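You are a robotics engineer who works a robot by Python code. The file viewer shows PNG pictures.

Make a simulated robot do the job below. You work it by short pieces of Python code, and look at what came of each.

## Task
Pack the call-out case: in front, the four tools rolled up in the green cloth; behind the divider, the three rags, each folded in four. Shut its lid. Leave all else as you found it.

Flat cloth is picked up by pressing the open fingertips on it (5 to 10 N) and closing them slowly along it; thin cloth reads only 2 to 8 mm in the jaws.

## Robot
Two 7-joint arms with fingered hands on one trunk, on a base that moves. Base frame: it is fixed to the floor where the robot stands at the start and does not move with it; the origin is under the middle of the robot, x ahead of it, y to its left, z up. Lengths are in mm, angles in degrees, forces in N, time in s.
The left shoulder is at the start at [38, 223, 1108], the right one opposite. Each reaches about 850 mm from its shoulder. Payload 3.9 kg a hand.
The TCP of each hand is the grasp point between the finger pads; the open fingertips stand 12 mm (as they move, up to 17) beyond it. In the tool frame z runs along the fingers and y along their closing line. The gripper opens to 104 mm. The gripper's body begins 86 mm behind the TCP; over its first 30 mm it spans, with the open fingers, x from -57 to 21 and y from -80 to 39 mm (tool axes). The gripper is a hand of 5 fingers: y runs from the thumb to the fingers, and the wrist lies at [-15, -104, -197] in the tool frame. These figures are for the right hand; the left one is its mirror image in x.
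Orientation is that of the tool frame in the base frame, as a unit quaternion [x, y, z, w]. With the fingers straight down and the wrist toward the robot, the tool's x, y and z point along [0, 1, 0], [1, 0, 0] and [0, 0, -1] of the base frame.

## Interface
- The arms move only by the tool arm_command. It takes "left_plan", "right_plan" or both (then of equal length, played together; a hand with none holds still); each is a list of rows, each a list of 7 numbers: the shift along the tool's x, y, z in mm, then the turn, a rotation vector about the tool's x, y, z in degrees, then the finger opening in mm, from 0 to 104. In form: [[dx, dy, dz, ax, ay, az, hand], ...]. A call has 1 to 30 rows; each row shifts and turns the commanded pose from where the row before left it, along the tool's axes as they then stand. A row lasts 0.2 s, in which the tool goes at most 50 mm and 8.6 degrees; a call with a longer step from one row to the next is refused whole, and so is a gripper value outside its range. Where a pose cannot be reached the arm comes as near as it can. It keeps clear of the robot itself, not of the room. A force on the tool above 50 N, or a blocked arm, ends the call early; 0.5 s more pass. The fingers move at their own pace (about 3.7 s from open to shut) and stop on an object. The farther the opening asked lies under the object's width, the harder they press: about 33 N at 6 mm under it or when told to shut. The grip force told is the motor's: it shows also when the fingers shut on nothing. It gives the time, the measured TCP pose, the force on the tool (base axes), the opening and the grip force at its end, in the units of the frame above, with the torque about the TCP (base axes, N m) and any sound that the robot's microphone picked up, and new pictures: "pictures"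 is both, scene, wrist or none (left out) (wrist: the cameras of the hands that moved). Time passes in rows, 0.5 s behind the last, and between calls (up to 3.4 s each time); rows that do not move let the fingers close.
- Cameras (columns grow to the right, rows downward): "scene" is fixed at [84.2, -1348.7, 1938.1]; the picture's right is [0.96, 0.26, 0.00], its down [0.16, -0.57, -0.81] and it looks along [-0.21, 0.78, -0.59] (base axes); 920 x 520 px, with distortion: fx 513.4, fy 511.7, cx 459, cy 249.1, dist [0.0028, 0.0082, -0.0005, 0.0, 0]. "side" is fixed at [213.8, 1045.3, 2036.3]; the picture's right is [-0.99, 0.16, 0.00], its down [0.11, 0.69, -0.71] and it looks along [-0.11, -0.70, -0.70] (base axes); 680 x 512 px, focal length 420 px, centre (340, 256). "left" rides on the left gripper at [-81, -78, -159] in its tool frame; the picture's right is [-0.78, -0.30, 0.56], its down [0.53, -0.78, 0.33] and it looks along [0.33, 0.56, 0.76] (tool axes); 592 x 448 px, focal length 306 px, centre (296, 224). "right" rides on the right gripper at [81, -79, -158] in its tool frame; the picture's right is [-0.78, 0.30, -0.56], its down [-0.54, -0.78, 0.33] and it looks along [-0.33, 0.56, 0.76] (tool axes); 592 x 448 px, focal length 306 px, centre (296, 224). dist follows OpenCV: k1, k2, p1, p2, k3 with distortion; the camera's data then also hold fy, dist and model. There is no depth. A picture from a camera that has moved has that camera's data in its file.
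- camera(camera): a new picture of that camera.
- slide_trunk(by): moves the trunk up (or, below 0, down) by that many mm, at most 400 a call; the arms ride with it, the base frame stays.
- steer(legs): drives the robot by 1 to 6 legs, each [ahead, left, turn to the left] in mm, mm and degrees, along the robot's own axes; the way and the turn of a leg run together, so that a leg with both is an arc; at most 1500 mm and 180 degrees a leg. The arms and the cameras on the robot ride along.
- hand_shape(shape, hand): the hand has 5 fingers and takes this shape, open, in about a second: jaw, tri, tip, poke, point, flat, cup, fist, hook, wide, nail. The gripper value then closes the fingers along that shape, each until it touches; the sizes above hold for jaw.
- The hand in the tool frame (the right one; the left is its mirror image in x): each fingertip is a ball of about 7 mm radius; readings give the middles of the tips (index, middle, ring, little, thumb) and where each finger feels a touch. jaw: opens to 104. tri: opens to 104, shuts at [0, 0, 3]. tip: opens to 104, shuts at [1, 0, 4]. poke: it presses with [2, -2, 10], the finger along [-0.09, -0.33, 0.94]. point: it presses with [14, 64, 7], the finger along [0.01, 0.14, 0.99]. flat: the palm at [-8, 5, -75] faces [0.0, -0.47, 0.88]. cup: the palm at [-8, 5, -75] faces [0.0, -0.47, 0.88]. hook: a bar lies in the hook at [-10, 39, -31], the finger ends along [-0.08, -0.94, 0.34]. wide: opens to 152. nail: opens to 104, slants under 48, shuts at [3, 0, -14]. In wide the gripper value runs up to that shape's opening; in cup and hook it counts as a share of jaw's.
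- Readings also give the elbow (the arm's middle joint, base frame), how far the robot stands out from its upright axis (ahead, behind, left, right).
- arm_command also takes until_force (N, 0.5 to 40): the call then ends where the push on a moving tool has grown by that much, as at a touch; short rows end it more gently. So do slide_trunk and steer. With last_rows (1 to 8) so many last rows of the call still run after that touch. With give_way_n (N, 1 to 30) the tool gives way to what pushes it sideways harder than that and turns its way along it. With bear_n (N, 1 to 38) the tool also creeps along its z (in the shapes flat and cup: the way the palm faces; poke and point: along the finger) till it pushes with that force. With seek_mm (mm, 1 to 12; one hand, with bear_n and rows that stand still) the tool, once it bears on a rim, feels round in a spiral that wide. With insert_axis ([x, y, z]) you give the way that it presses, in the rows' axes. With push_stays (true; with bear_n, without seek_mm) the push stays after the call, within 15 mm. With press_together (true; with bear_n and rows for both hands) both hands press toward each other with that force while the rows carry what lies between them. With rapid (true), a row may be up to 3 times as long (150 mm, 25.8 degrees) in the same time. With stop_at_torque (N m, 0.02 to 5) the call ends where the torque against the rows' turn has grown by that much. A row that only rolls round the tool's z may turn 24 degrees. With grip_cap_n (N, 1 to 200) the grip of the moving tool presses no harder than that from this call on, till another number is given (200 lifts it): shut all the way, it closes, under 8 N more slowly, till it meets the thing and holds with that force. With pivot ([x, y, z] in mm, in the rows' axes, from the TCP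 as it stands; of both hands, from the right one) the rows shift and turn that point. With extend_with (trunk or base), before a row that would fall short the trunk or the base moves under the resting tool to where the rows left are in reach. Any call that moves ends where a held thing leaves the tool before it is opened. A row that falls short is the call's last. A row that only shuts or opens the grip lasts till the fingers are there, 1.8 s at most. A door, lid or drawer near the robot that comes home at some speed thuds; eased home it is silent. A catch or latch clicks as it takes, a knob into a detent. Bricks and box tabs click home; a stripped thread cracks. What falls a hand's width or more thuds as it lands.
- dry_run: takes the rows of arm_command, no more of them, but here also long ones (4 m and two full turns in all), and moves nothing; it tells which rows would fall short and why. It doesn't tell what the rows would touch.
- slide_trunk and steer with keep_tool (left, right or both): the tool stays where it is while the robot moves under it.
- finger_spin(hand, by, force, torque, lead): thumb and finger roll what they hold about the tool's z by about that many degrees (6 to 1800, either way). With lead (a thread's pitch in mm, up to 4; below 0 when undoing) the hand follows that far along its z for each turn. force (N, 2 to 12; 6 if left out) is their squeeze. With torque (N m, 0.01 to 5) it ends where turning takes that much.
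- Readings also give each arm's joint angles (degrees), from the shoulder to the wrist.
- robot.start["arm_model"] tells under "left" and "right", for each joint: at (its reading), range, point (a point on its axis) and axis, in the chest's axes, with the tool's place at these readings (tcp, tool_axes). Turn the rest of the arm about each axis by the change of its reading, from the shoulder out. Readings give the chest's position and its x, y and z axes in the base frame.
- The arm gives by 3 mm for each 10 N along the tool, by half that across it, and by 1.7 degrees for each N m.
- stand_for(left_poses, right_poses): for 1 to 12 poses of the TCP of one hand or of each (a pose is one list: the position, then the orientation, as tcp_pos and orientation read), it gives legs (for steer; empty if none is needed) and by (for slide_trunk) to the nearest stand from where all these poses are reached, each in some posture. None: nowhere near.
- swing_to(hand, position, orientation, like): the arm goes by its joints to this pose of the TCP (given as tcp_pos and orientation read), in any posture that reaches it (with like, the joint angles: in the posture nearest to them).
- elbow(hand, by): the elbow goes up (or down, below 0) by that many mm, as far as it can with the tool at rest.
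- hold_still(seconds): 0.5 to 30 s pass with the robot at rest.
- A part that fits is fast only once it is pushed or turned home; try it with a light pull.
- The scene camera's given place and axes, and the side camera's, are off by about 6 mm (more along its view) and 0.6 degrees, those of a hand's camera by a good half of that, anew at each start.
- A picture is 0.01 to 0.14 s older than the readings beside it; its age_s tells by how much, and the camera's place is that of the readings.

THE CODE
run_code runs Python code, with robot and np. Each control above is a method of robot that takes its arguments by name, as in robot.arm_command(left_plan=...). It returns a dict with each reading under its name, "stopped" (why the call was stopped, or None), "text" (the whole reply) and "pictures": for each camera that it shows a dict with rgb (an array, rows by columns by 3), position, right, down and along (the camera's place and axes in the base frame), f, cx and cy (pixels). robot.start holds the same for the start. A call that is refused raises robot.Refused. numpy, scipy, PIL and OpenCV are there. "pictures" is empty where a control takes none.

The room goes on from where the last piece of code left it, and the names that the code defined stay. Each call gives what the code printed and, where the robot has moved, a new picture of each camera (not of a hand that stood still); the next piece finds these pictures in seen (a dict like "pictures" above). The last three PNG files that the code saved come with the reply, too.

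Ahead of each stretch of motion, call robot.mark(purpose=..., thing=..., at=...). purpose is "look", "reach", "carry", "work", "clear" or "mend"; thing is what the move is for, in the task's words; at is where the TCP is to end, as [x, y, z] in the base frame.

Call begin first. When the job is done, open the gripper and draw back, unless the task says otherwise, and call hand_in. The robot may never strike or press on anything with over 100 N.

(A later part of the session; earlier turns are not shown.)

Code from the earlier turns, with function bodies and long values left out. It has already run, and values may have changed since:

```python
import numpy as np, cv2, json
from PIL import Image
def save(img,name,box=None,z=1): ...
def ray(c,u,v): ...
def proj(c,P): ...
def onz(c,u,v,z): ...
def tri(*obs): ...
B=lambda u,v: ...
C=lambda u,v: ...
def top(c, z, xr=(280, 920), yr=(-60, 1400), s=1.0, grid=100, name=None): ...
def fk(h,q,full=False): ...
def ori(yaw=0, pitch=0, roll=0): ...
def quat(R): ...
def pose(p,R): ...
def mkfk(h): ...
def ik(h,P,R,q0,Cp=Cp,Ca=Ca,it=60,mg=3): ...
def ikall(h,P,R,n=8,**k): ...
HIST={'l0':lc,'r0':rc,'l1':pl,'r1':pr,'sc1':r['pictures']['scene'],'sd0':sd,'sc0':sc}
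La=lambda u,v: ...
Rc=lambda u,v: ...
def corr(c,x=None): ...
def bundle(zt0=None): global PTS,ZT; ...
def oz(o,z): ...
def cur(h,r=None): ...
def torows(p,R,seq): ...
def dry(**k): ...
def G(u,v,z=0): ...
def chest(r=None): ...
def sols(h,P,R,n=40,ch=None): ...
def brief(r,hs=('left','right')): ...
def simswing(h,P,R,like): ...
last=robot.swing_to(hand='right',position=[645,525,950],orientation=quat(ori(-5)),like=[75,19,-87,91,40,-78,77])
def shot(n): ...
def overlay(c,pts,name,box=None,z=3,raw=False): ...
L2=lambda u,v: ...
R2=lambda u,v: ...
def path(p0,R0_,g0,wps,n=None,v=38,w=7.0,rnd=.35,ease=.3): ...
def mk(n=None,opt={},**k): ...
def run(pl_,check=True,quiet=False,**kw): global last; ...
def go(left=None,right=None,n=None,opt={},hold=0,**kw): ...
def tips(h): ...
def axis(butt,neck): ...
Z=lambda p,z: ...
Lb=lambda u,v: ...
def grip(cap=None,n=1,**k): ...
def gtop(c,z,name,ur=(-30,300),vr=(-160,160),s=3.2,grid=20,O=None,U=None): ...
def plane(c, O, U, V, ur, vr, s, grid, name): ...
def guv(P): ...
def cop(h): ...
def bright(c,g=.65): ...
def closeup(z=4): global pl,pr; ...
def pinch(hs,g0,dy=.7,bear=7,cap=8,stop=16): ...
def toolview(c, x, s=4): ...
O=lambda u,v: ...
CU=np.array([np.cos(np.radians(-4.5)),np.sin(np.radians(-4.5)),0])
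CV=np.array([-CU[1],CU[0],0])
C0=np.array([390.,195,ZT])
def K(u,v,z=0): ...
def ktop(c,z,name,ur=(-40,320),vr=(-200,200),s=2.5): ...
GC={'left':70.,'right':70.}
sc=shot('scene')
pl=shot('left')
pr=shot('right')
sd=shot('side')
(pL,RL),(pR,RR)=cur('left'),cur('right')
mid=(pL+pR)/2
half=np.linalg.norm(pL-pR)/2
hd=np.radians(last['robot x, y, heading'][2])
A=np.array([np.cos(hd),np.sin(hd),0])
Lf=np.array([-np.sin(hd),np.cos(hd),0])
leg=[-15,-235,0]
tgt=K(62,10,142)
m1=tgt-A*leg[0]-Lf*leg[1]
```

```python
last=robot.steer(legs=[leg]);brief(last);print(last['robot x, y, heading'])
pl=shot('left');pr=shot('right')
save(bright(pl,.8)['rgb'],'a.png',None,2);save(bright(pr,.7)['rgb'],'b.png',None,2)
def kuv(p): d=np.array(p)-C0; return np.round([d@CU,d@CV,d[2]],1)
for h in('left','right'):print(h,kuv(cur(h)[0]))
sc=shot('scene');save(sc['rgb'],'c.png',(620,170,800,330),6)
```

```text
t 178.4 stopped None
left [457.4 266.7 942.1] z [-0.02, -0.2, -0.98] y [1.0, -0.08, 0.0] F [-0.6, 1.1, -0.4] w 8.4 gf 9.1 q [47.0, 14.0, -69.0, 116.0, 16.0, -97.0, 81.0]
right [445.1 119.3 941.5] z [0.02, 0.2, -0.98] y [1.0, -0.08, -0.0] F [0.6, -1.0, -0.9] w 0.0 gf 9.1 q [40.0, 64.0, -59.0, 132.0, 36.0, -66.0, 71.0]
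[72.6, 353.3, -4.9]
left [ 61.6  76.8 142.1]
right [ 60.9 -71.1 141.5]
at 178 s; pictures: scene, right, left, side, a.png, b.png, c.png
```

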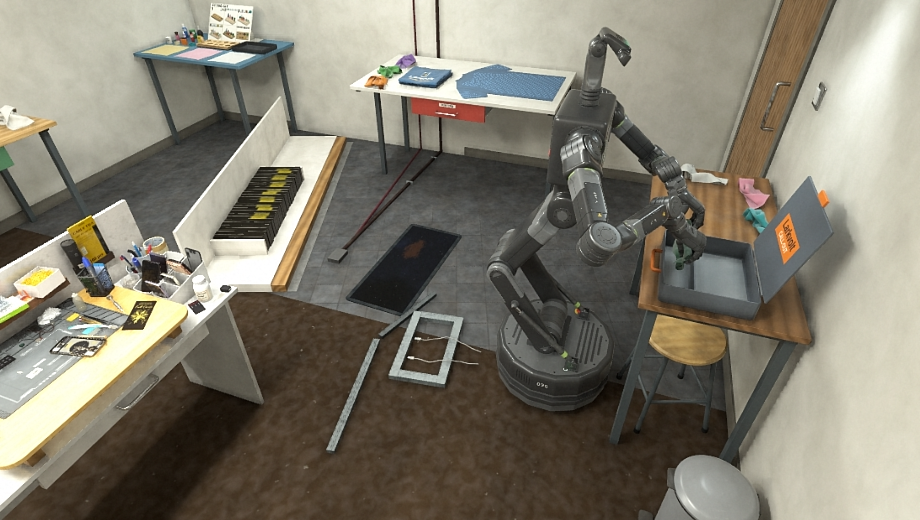

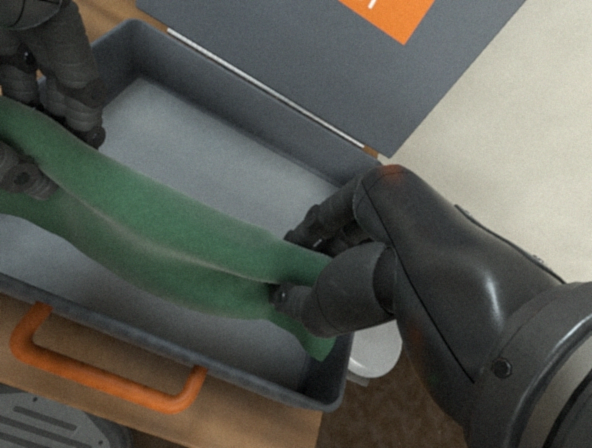

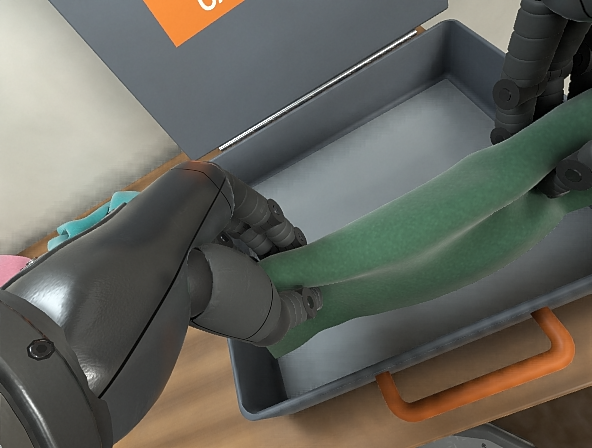

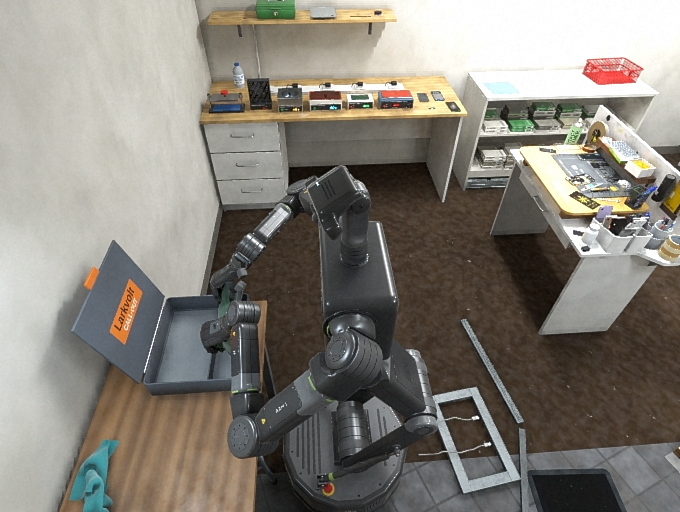

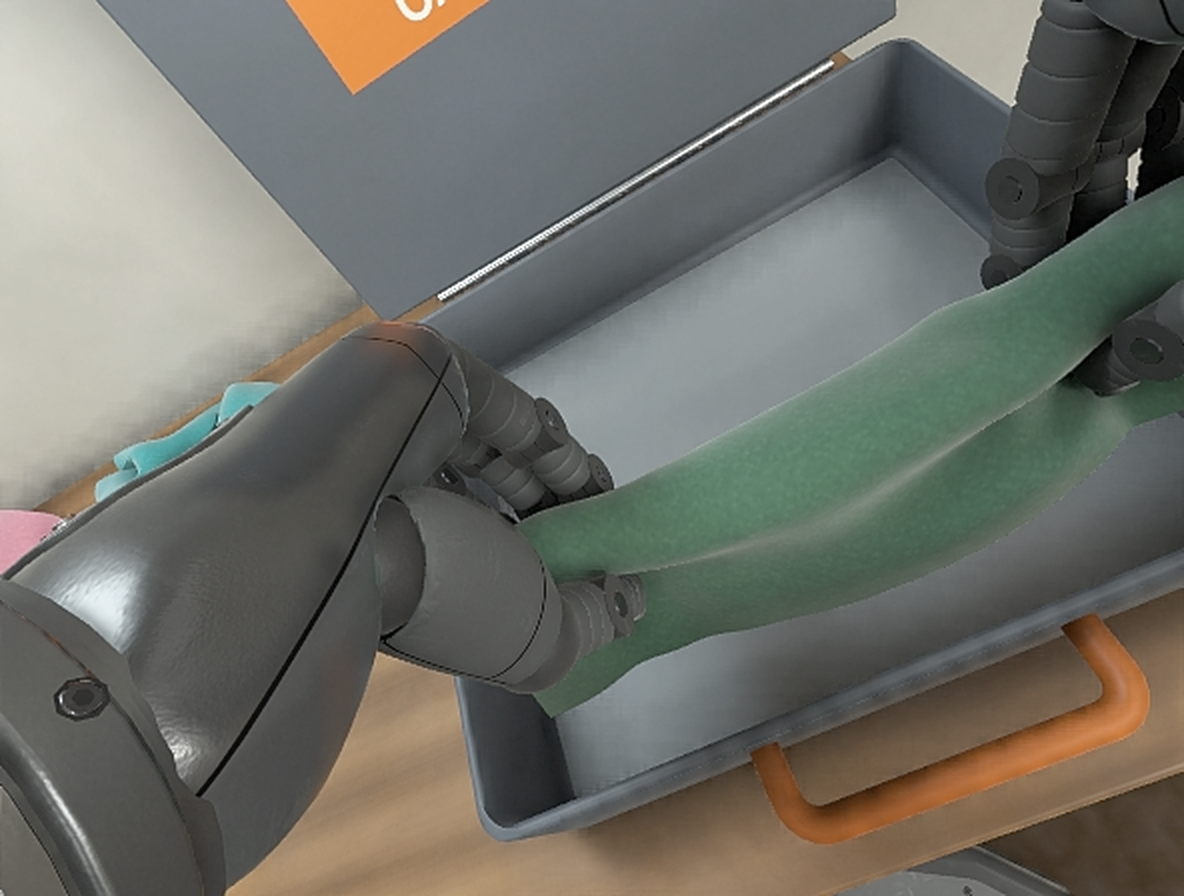

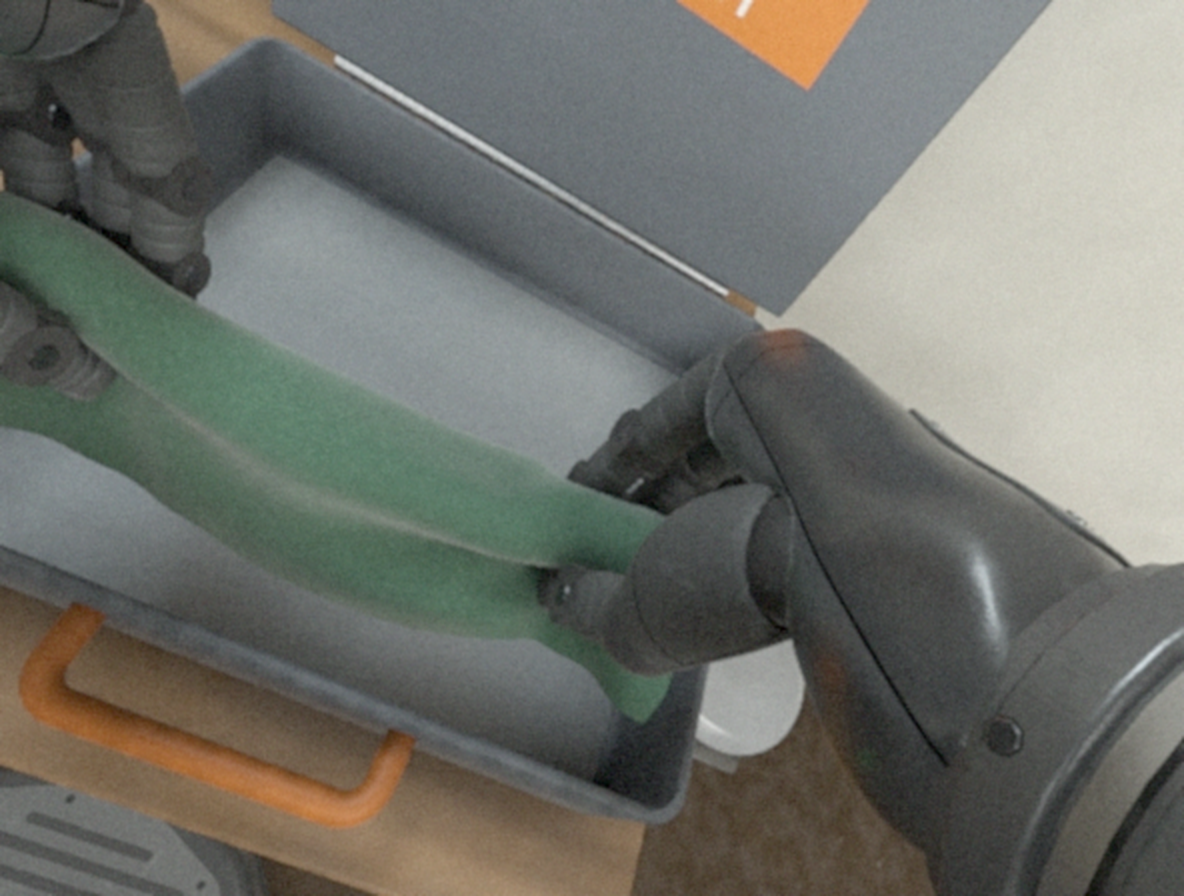

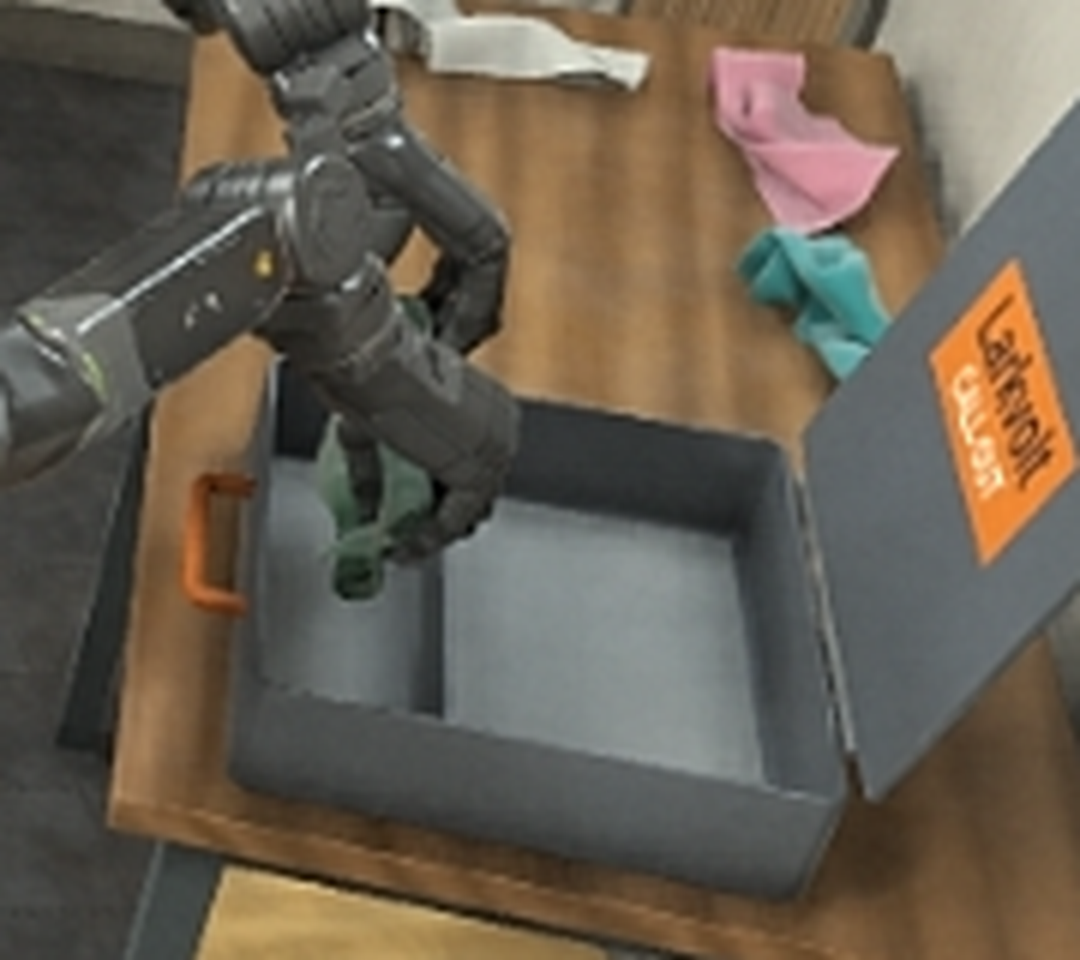

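```python
def drawl(c,lines,z=2,g=.8,name='a.png',box=None):
    im=np.array(Image.fromarray(bright(c,g)['rgb']).resize((c['rgb'].shape[1]*z,c['rgb'].shape[0]*z),Image.LANCZOS));cc=corr(c)
    for ln,col in lines:
        P=np.concatenate([np.linspace(ln[i],ln[i+1],20) for i in range(len(ln)-1)]) if len(ln)>1 else np.array(ln)
        ok=(P-cc['position'])@cc['along']>20
        uv=(proj(cc,P)[ok]+.5)*z-.5
        for a in uv:
            if abs(a).max()<1e4:cv2.circle(im,(int(round(a[0])),int(round(a[1]))),2 if len(ln)>1 else 4,col,-1)
    if box: im=im[box[1]*z:box[3]*z,box[0]*z:box[2]*z]
    Image.fromarray(im).save(name)
rim=[K(8,-155,77),K(8,174,77),K(288,174,77),K(288,-155,77),K(8,-155,77)]
flo=[K(8,-155,4),K(8,174,4),K(288,174,4),K(288,-155,4),K(8,-155,4)]
div=[K(110,-155,47),K(110,174,47)]
L=[(rim,(255,255,0)),(flo,(255,0,0)),(div,(0,255,255))]
drawl(pl,L,name='a.png');drawl(pr,L,g=.7,name='b.png')
# tail corners and lower edge
for nm,c,uv in (('tailL',pl,(276.5,358)),('tailR',pr,(323,360))):
    for z in (910,920,930): print(nm,z,kuv(onz(corr(c),*uv,z)))
for pit in (0,-6,-10):
    print(pit,dry(left=[(K(58,84,25),ori(-4.5,pit,-12))],right=[(K(58,-64,25),ori(-4.5,pit,12))])['text'])
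```

```text
tailL 910 [ 31.5 121.4 110. ]
tailL 920 [ 29.1 117.  120. ]
tailL 930 [ 26.7 112.7 130. ]
tailR 910 [  30.7 -119.1  110. ]
tailR 920 [  28.3 -114.4  120. ]
tailR 930 [  25.9 -109.7  130. ]
0 every row is in reach
left fingertips at the last pose, as now bent (base frame): [[464.0, 267.0, 823.0], [465.0, 284.0, 819.0], [461.0, 301.0, 820.0], [464.0, 318.0, 828.0], [441.0, 275.0, 822.0]]
right fingertips at the last pose, as now bent (base frame): [[453.0, 134.0, 822.0], [445.0, 116.0, 819.0], [441.0, 101.0, 820.0], [441.0, 83.0, 828.0], [431.0, 129.0, 823.0]]
-6 every row is in reach
left fingertips at the last pose, as now bent (base frame): [[463.0, 267.0, 822.0], [464.0, 284.0, 818.0], [461.0, 301.0, 819.0], [464.0, 318.0, 828.0], [441.0, 275.0, 824.0]]
right fingertips at the last pose, as now bent (base frame): [[453.0, 134.0, 821.0], [444.0, 116.0, 819.0], [440.0, 101.0, 820.0], [441.0, 83.0, 828.0], [431.0, 129.0, 824.0]]
-10 every row is in reach
left fingertips at the last pose, as now bent (base frame): [[463.0, 267.0, 821.0], [464.0, 284.0, 818.0], [460.0, 301.0, 819.0], [464.0, 318.0, 827.0], [441.0, 275.0, 825.0]]
right fingertips at the last pose, as now bent (base frame): [[453.0, 134.0, 820.0], [444.0, 116.0, 819.0], [440.0, 101.0, 820.0], [442.0, 83.0, 828.0], [430.0, 129.0, 825.0]]
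at 178 s; pictures: scene, side, a.png, b.png
```

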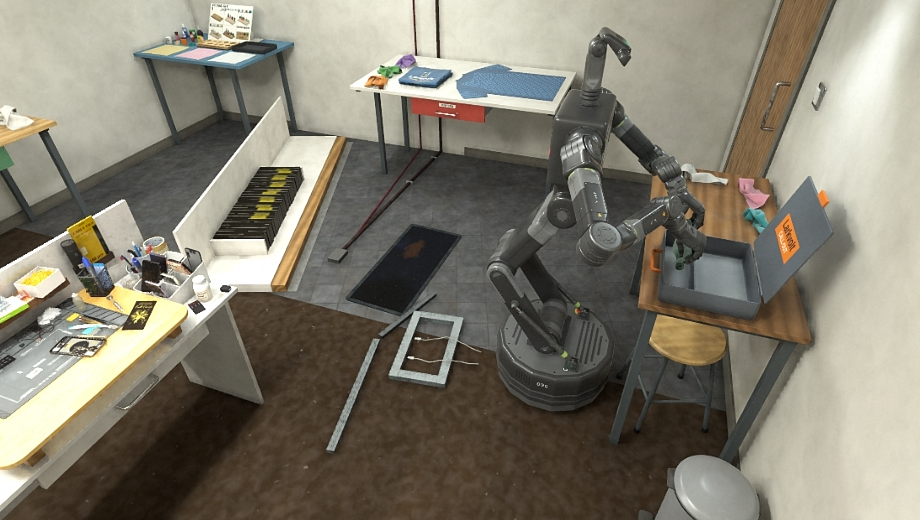

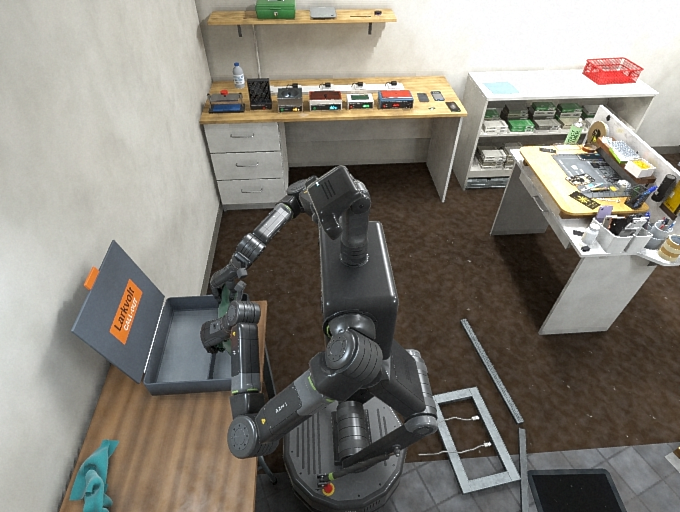

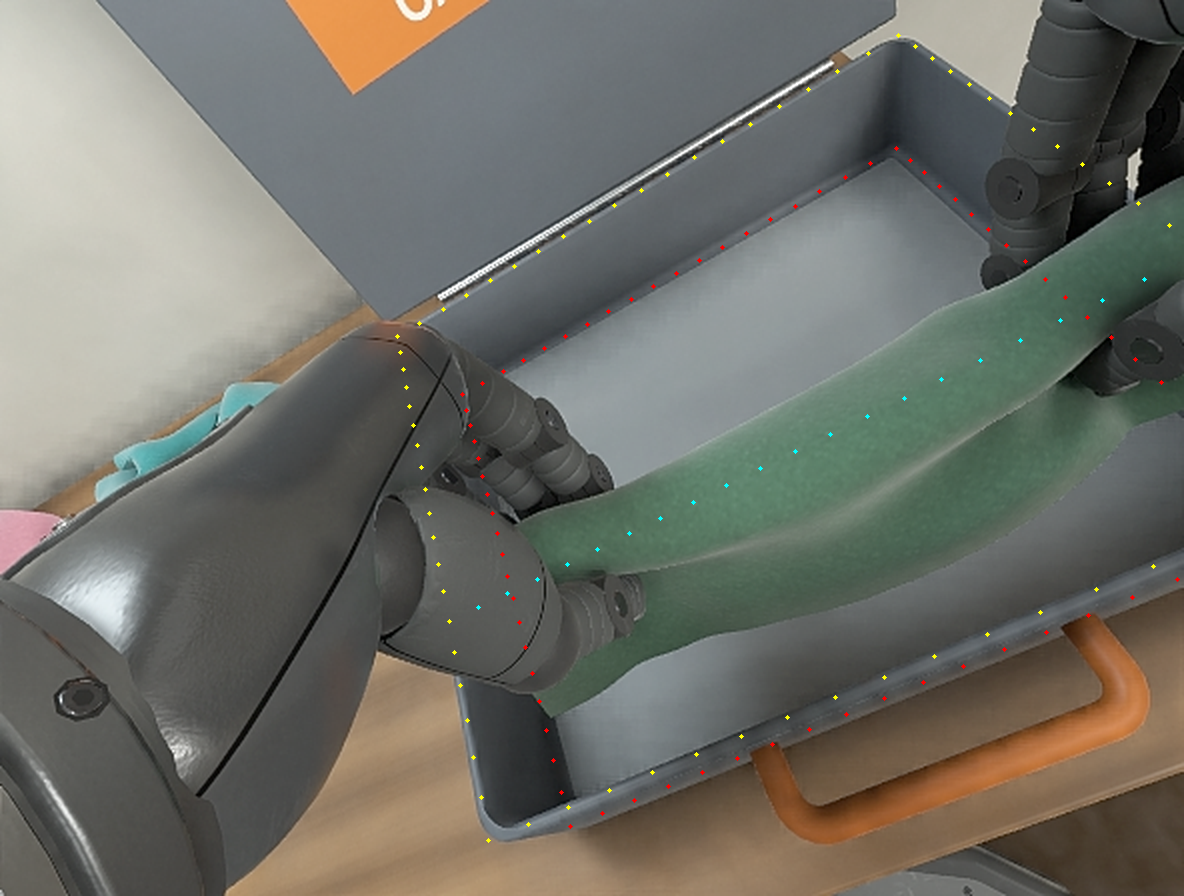

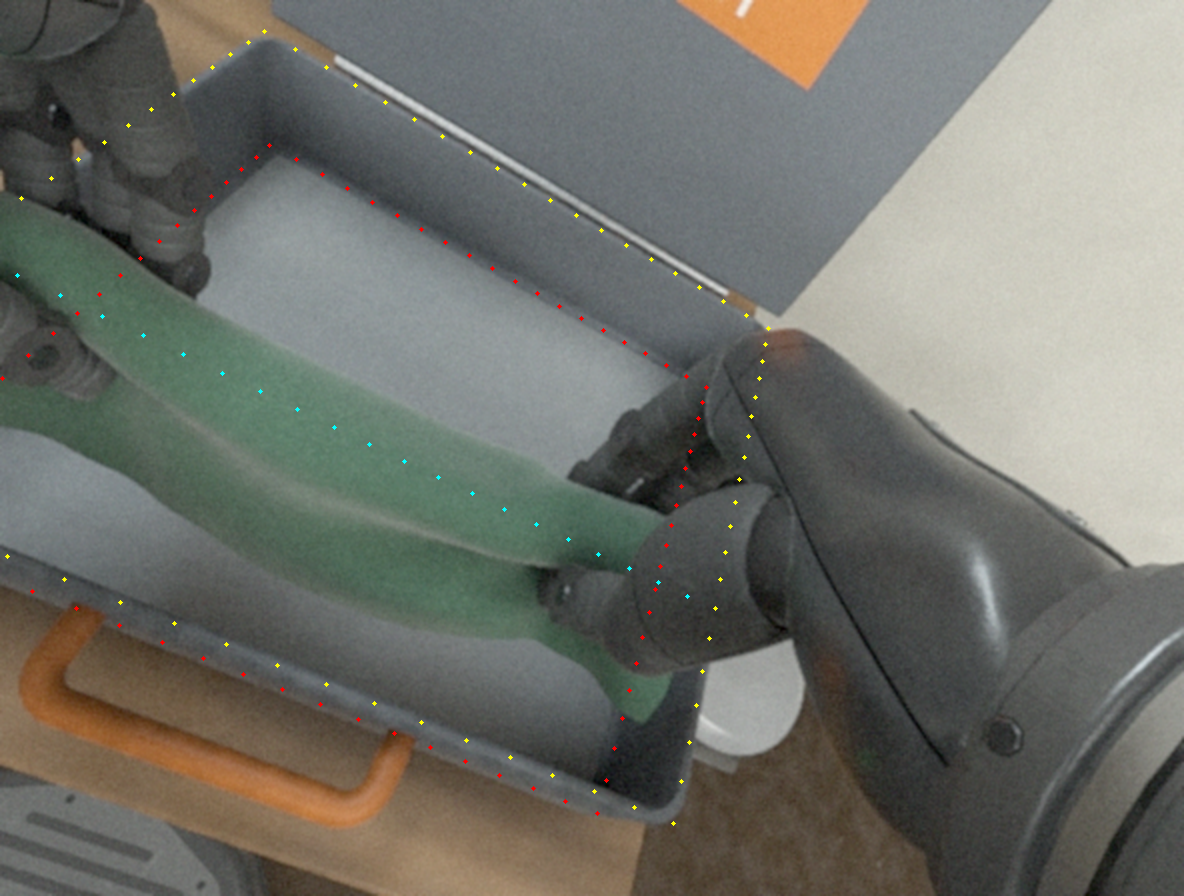

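```python
robot.mark(purpose='carry',thing='the tools rolled up in the green cloth',at=K(54,10,25).round().tolist())
RL=ori(-4.5,-8,-12);RR=ori(-4.5,-8,12)
go(left=[(K(59,83,70),RL,2)],right=[(K(59,-65,70),RR,2)],opt=dict(v=22),quiet=True)
r=go(left=[(K(54,83,25),RL,2)],right=[(K(54,-65,25),RR,2)],opt=dict(v=8,ease=0),until_force=5)
for h in('left','right'):print(h,kuv(cur(h)[0]))
pl=shot('left');pr=shot('right')
save(bright(pl,.8)['rgb'],'a.png',None,2);save(bright(pr,.7)['rgb'],'b.png',None,2)
```

```text
t 182.7 stopped stopped in row 6 (right hand): the force on the tool changed by as much as was asked; the commanded pose now lies on the row's line, as far along as the tool got
left [452.1 274.1 835.4] z [-0.15, -0.2, -0.97] y [0.99, -0.08, -0.14] F [-0.8, 0.7, 0.3] w 8.4 gf 8.9 q [39.0, 16.0, -71.0, 105.0, 16.0, -83.0, 80.0]
right [440.3 126.6 835.5] z [-0.12, 0.22, -0.97] y [0.99, -0.08, -0.14] F [0.4, -0.2, 1.0] w 0.4 gf 9.2 q [34.0, 57.0, -63.0, 118.0, 33.0, -59.0, 67.0]
   left joints allow a turn about the tool's z of [70.0, -50.0]
   right joints allow a turn about the tool's z of [120.0, -40.0]
left [55.7 83.7 35.4]
right [ 55.5 -64.2  35.5]
at 183 s; pictures: scene, right, left, side, a.png, b.png
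```

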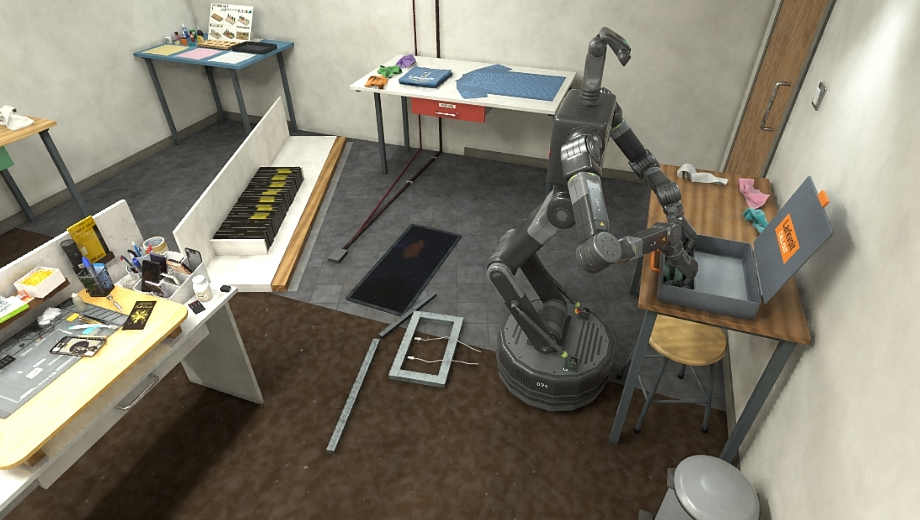

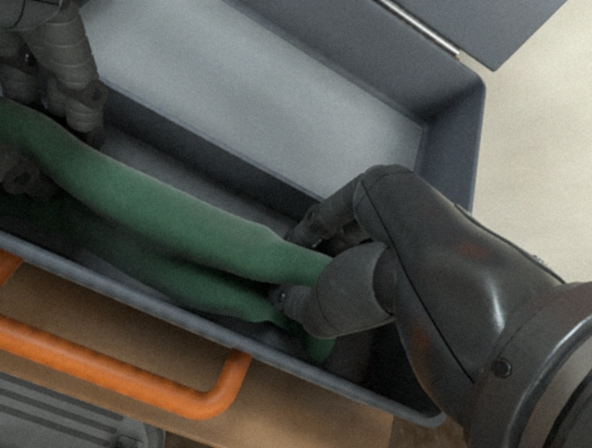

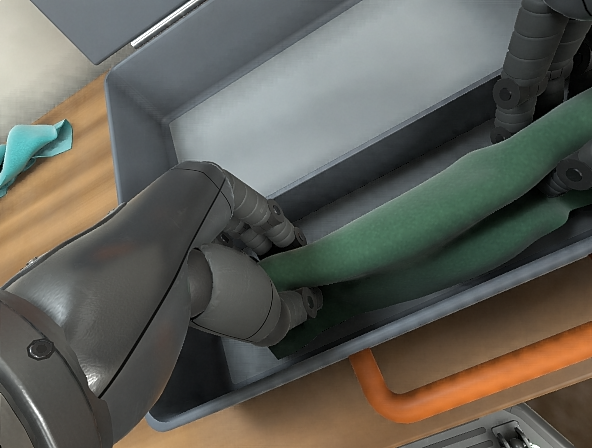

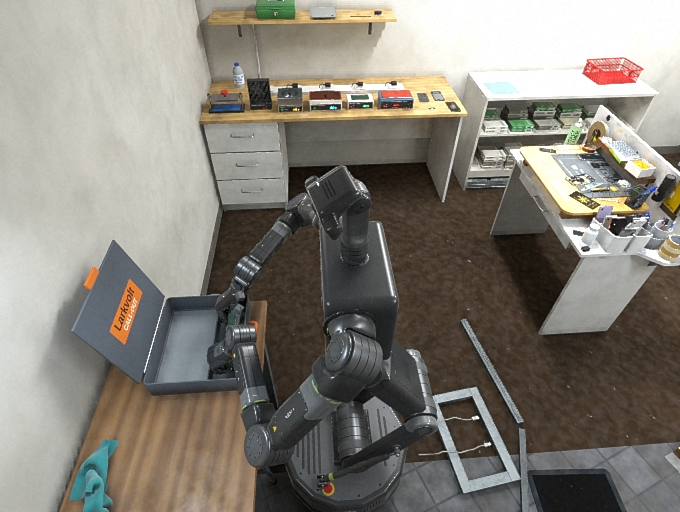

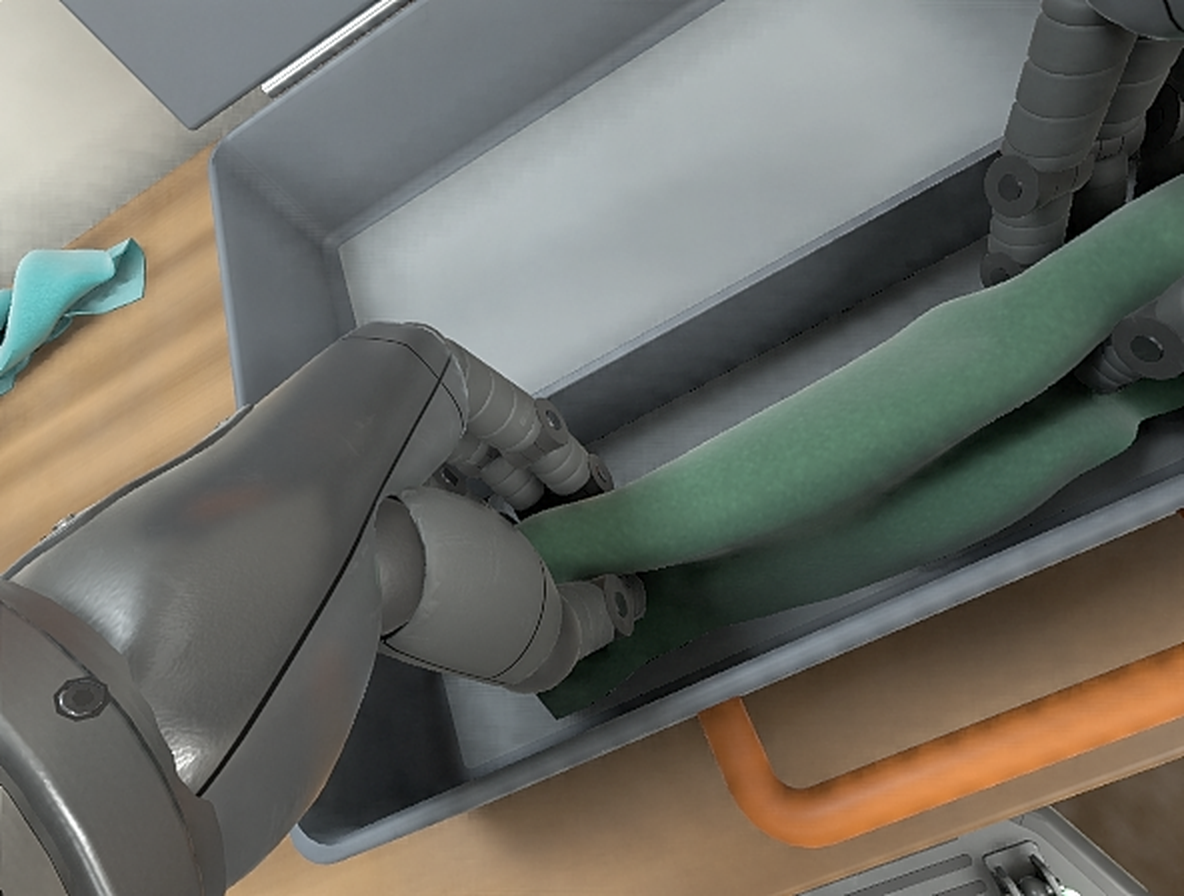

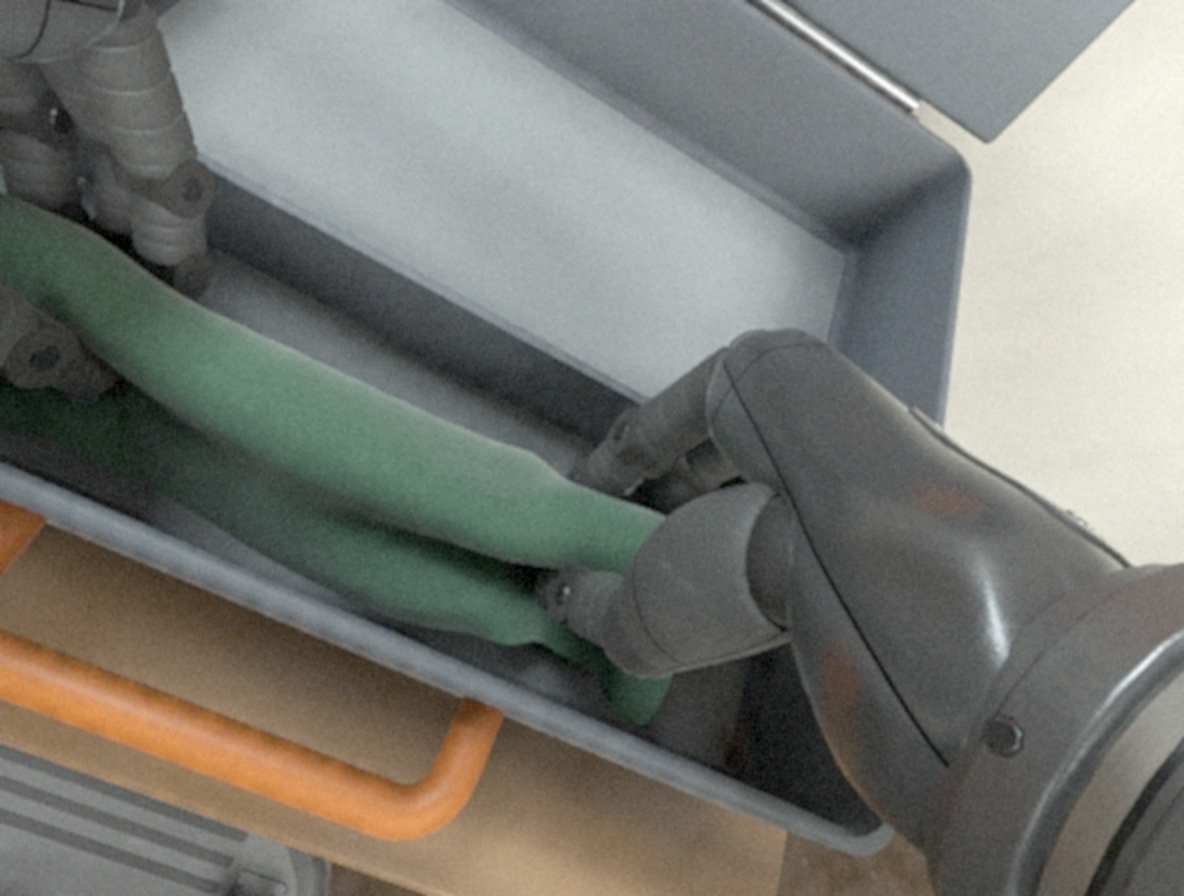

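```python
robot.mark(purpose='clear',thing='the tools rolled up in the green cloth',at=K(54,10,130).round().tolist())
r=go(left=[(K(54,83,35),RL,28,5),(K(53,83,41),RL,46,4),(K(55,85,52),RL,50,2)],right=[(K(54,-65,35),RR,28,5),(K(53,-65,41),RR,46,4),(K(55,-67,52),RR,50,2)],opt=dict(ease=0))
pl=shot('left');pr=shot('right')
save(bright(pl,.7)['rgb'],'a.png',None,2);save(bright(pr,.7)['rgb'],'b.png',None,2)
```

```text
t 187.1 stopped None
left [450.5 274.2 851.9] z [-0.15, -0.2, -0.97] y [0.99, -0.08, -0.14] F [-1.2, -0.8, -1.1] w 48.4 gf 0.0 q [39.0, 16.0, -70.0, 107.0, 17.0, -86.0, 79.0]
right [438.  123.9 850.9] z [-0.12, 0.22, -0.97] y [0.99, -0.08, -0.14] F [-2.5, 1.2, -1.2] w 47.2 gf 0.1 q [34.0, 58.0, -62.0, 120.0, 35.0, -60.0, 67.0]
   left joints allow a turn about the tool's z of [230.0, -100.0]
   right joints allow a turn about the tool's z of [120.0, -210.0]
   left_touch [None, [10.2, 53.6, -8.2], None, None, [0.8, -48.7, -17.0]]
   right_touch [None, [-12.2, 52.8, -8.5], None, None, [-0.5, -47.6, -16.4]]
at 187 s; pictures: scene, right, left, side, a.png, b.png
```

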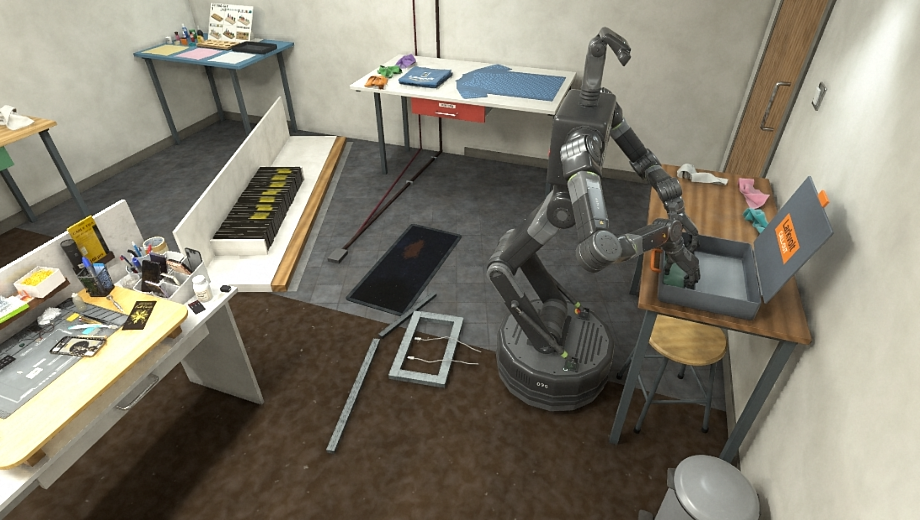

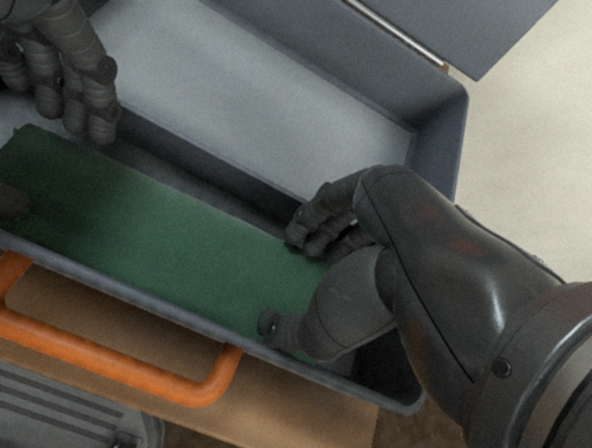

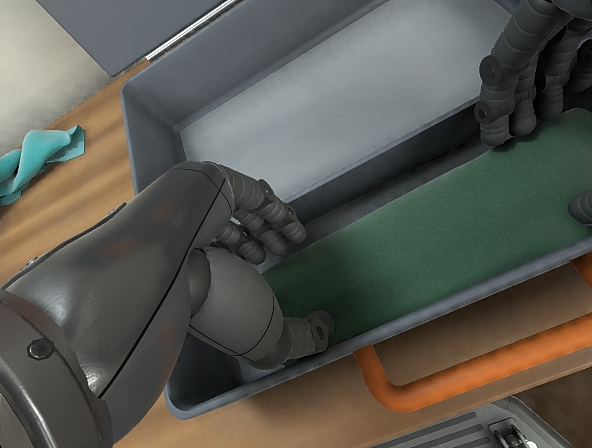

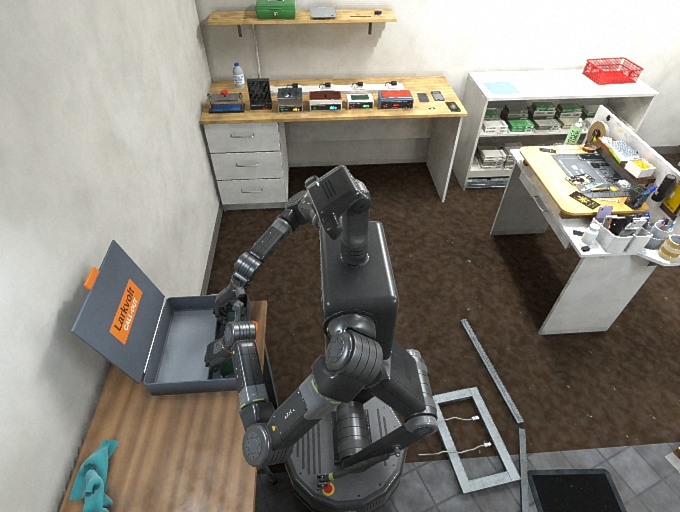

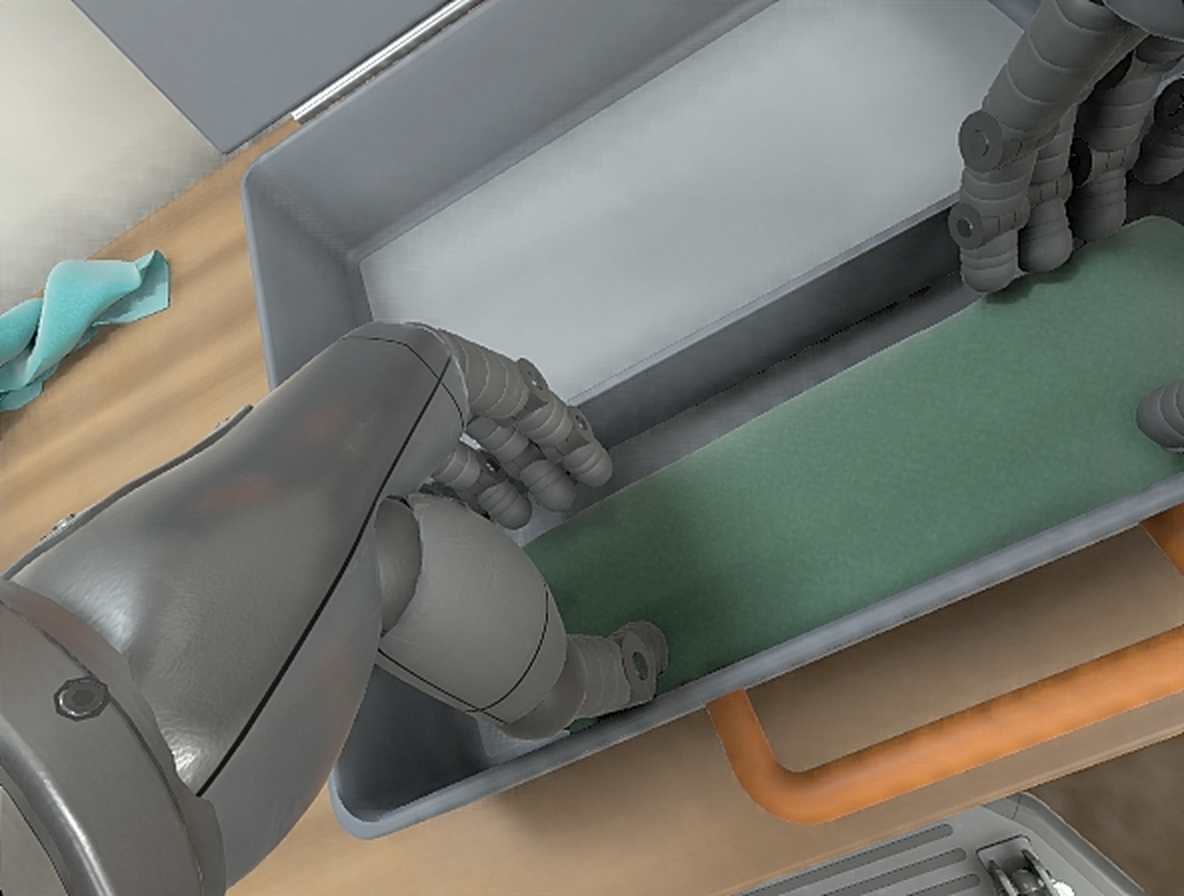

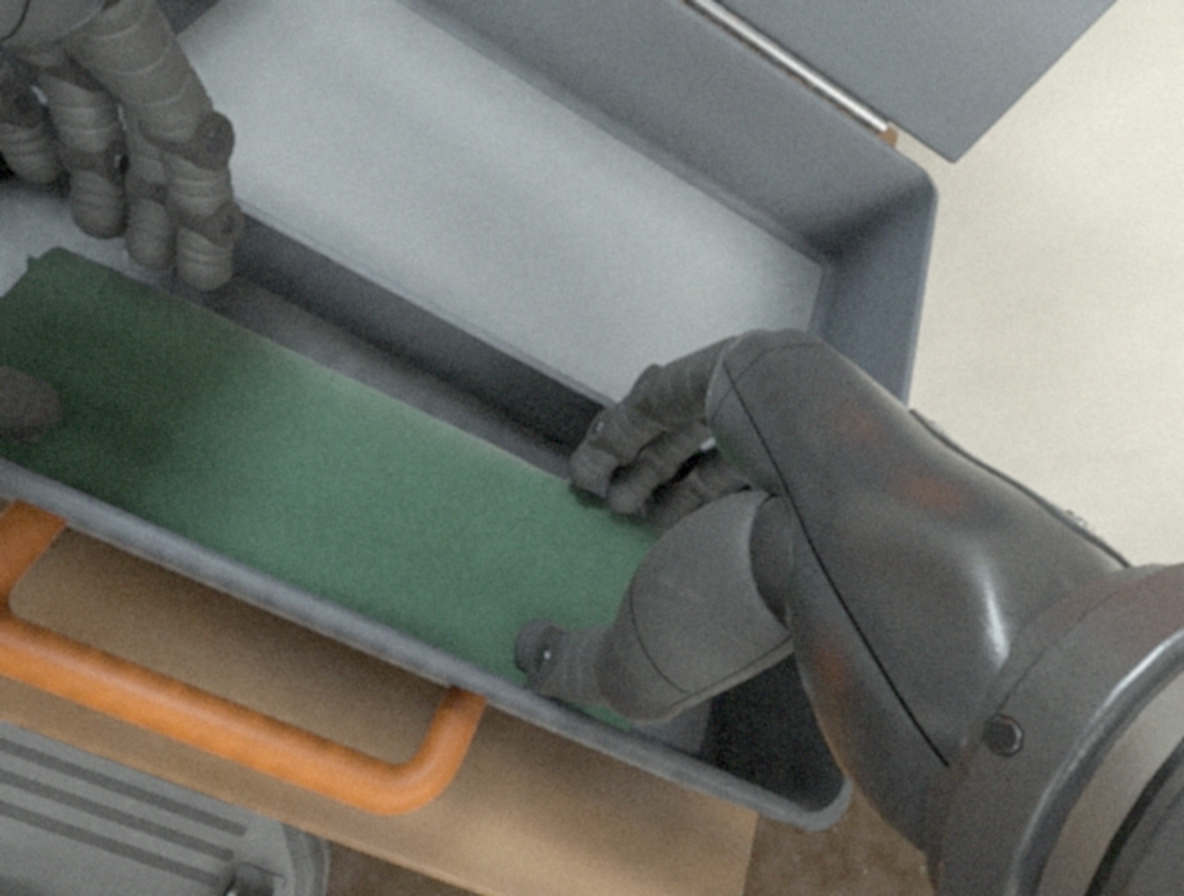

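```python
robot.mark(purpose='clear',thing='the tools rolled up in the green cloth',at=K(70,10,165).round().tolist())
GC['left']=GC['right']=40
r=go(left=[(K(55,85,56),RL,40,1.5),(K(56,90,100),RL,40),(K(80,135,170),ori(-4.5,0,0),46)],right=[(K(55,-67,56),RR,40,1.5),(K(56,-72,100),RR,40),(K(80,-110,170),ori(-4.5,0,0),46)],opt=dict(v=25))
pl=shot('left');pr=shot('right');HIST['lc']=pl;HIST['rc']=pr
drawl(pl,L,g=.6,name='a.png');drawl(pr,L,g=.6,name='b.png')
sd=shot('side');save(bright(sd,.7)['rgb'],'c.png',(140,280,300,410),6)
```

```text
t 189.3 stopped None
left [481.7 323.5 970.6] z [-0.0, 0.0, -1.0] y [1.0, -0.08, -0.0] F [-0.2, -0.3, 0.2] w 45.2 gf 0.1 q [53.0, 17.0, -67.0, 117.0, 22.0, -107.0, 73.0]
right [461.4  79.4 971.1] z [0.0, -0.0, -1.0] y [1.0, -0.07, 0.0] F [0.1, 0.1, -0.4] w 43.6 gf 0.1 q [47.0, 63.0, -57.0, 130.0, 39.0, -78.0, 62.0]
   left joints allow a turn about the tool's z of [240.0, -80.0]
   right joints allow a turn about the tool's z of [100.0, -230.0]
at 189 s; pictures: scene, right, left, side, a.png, b.png, c.png
```

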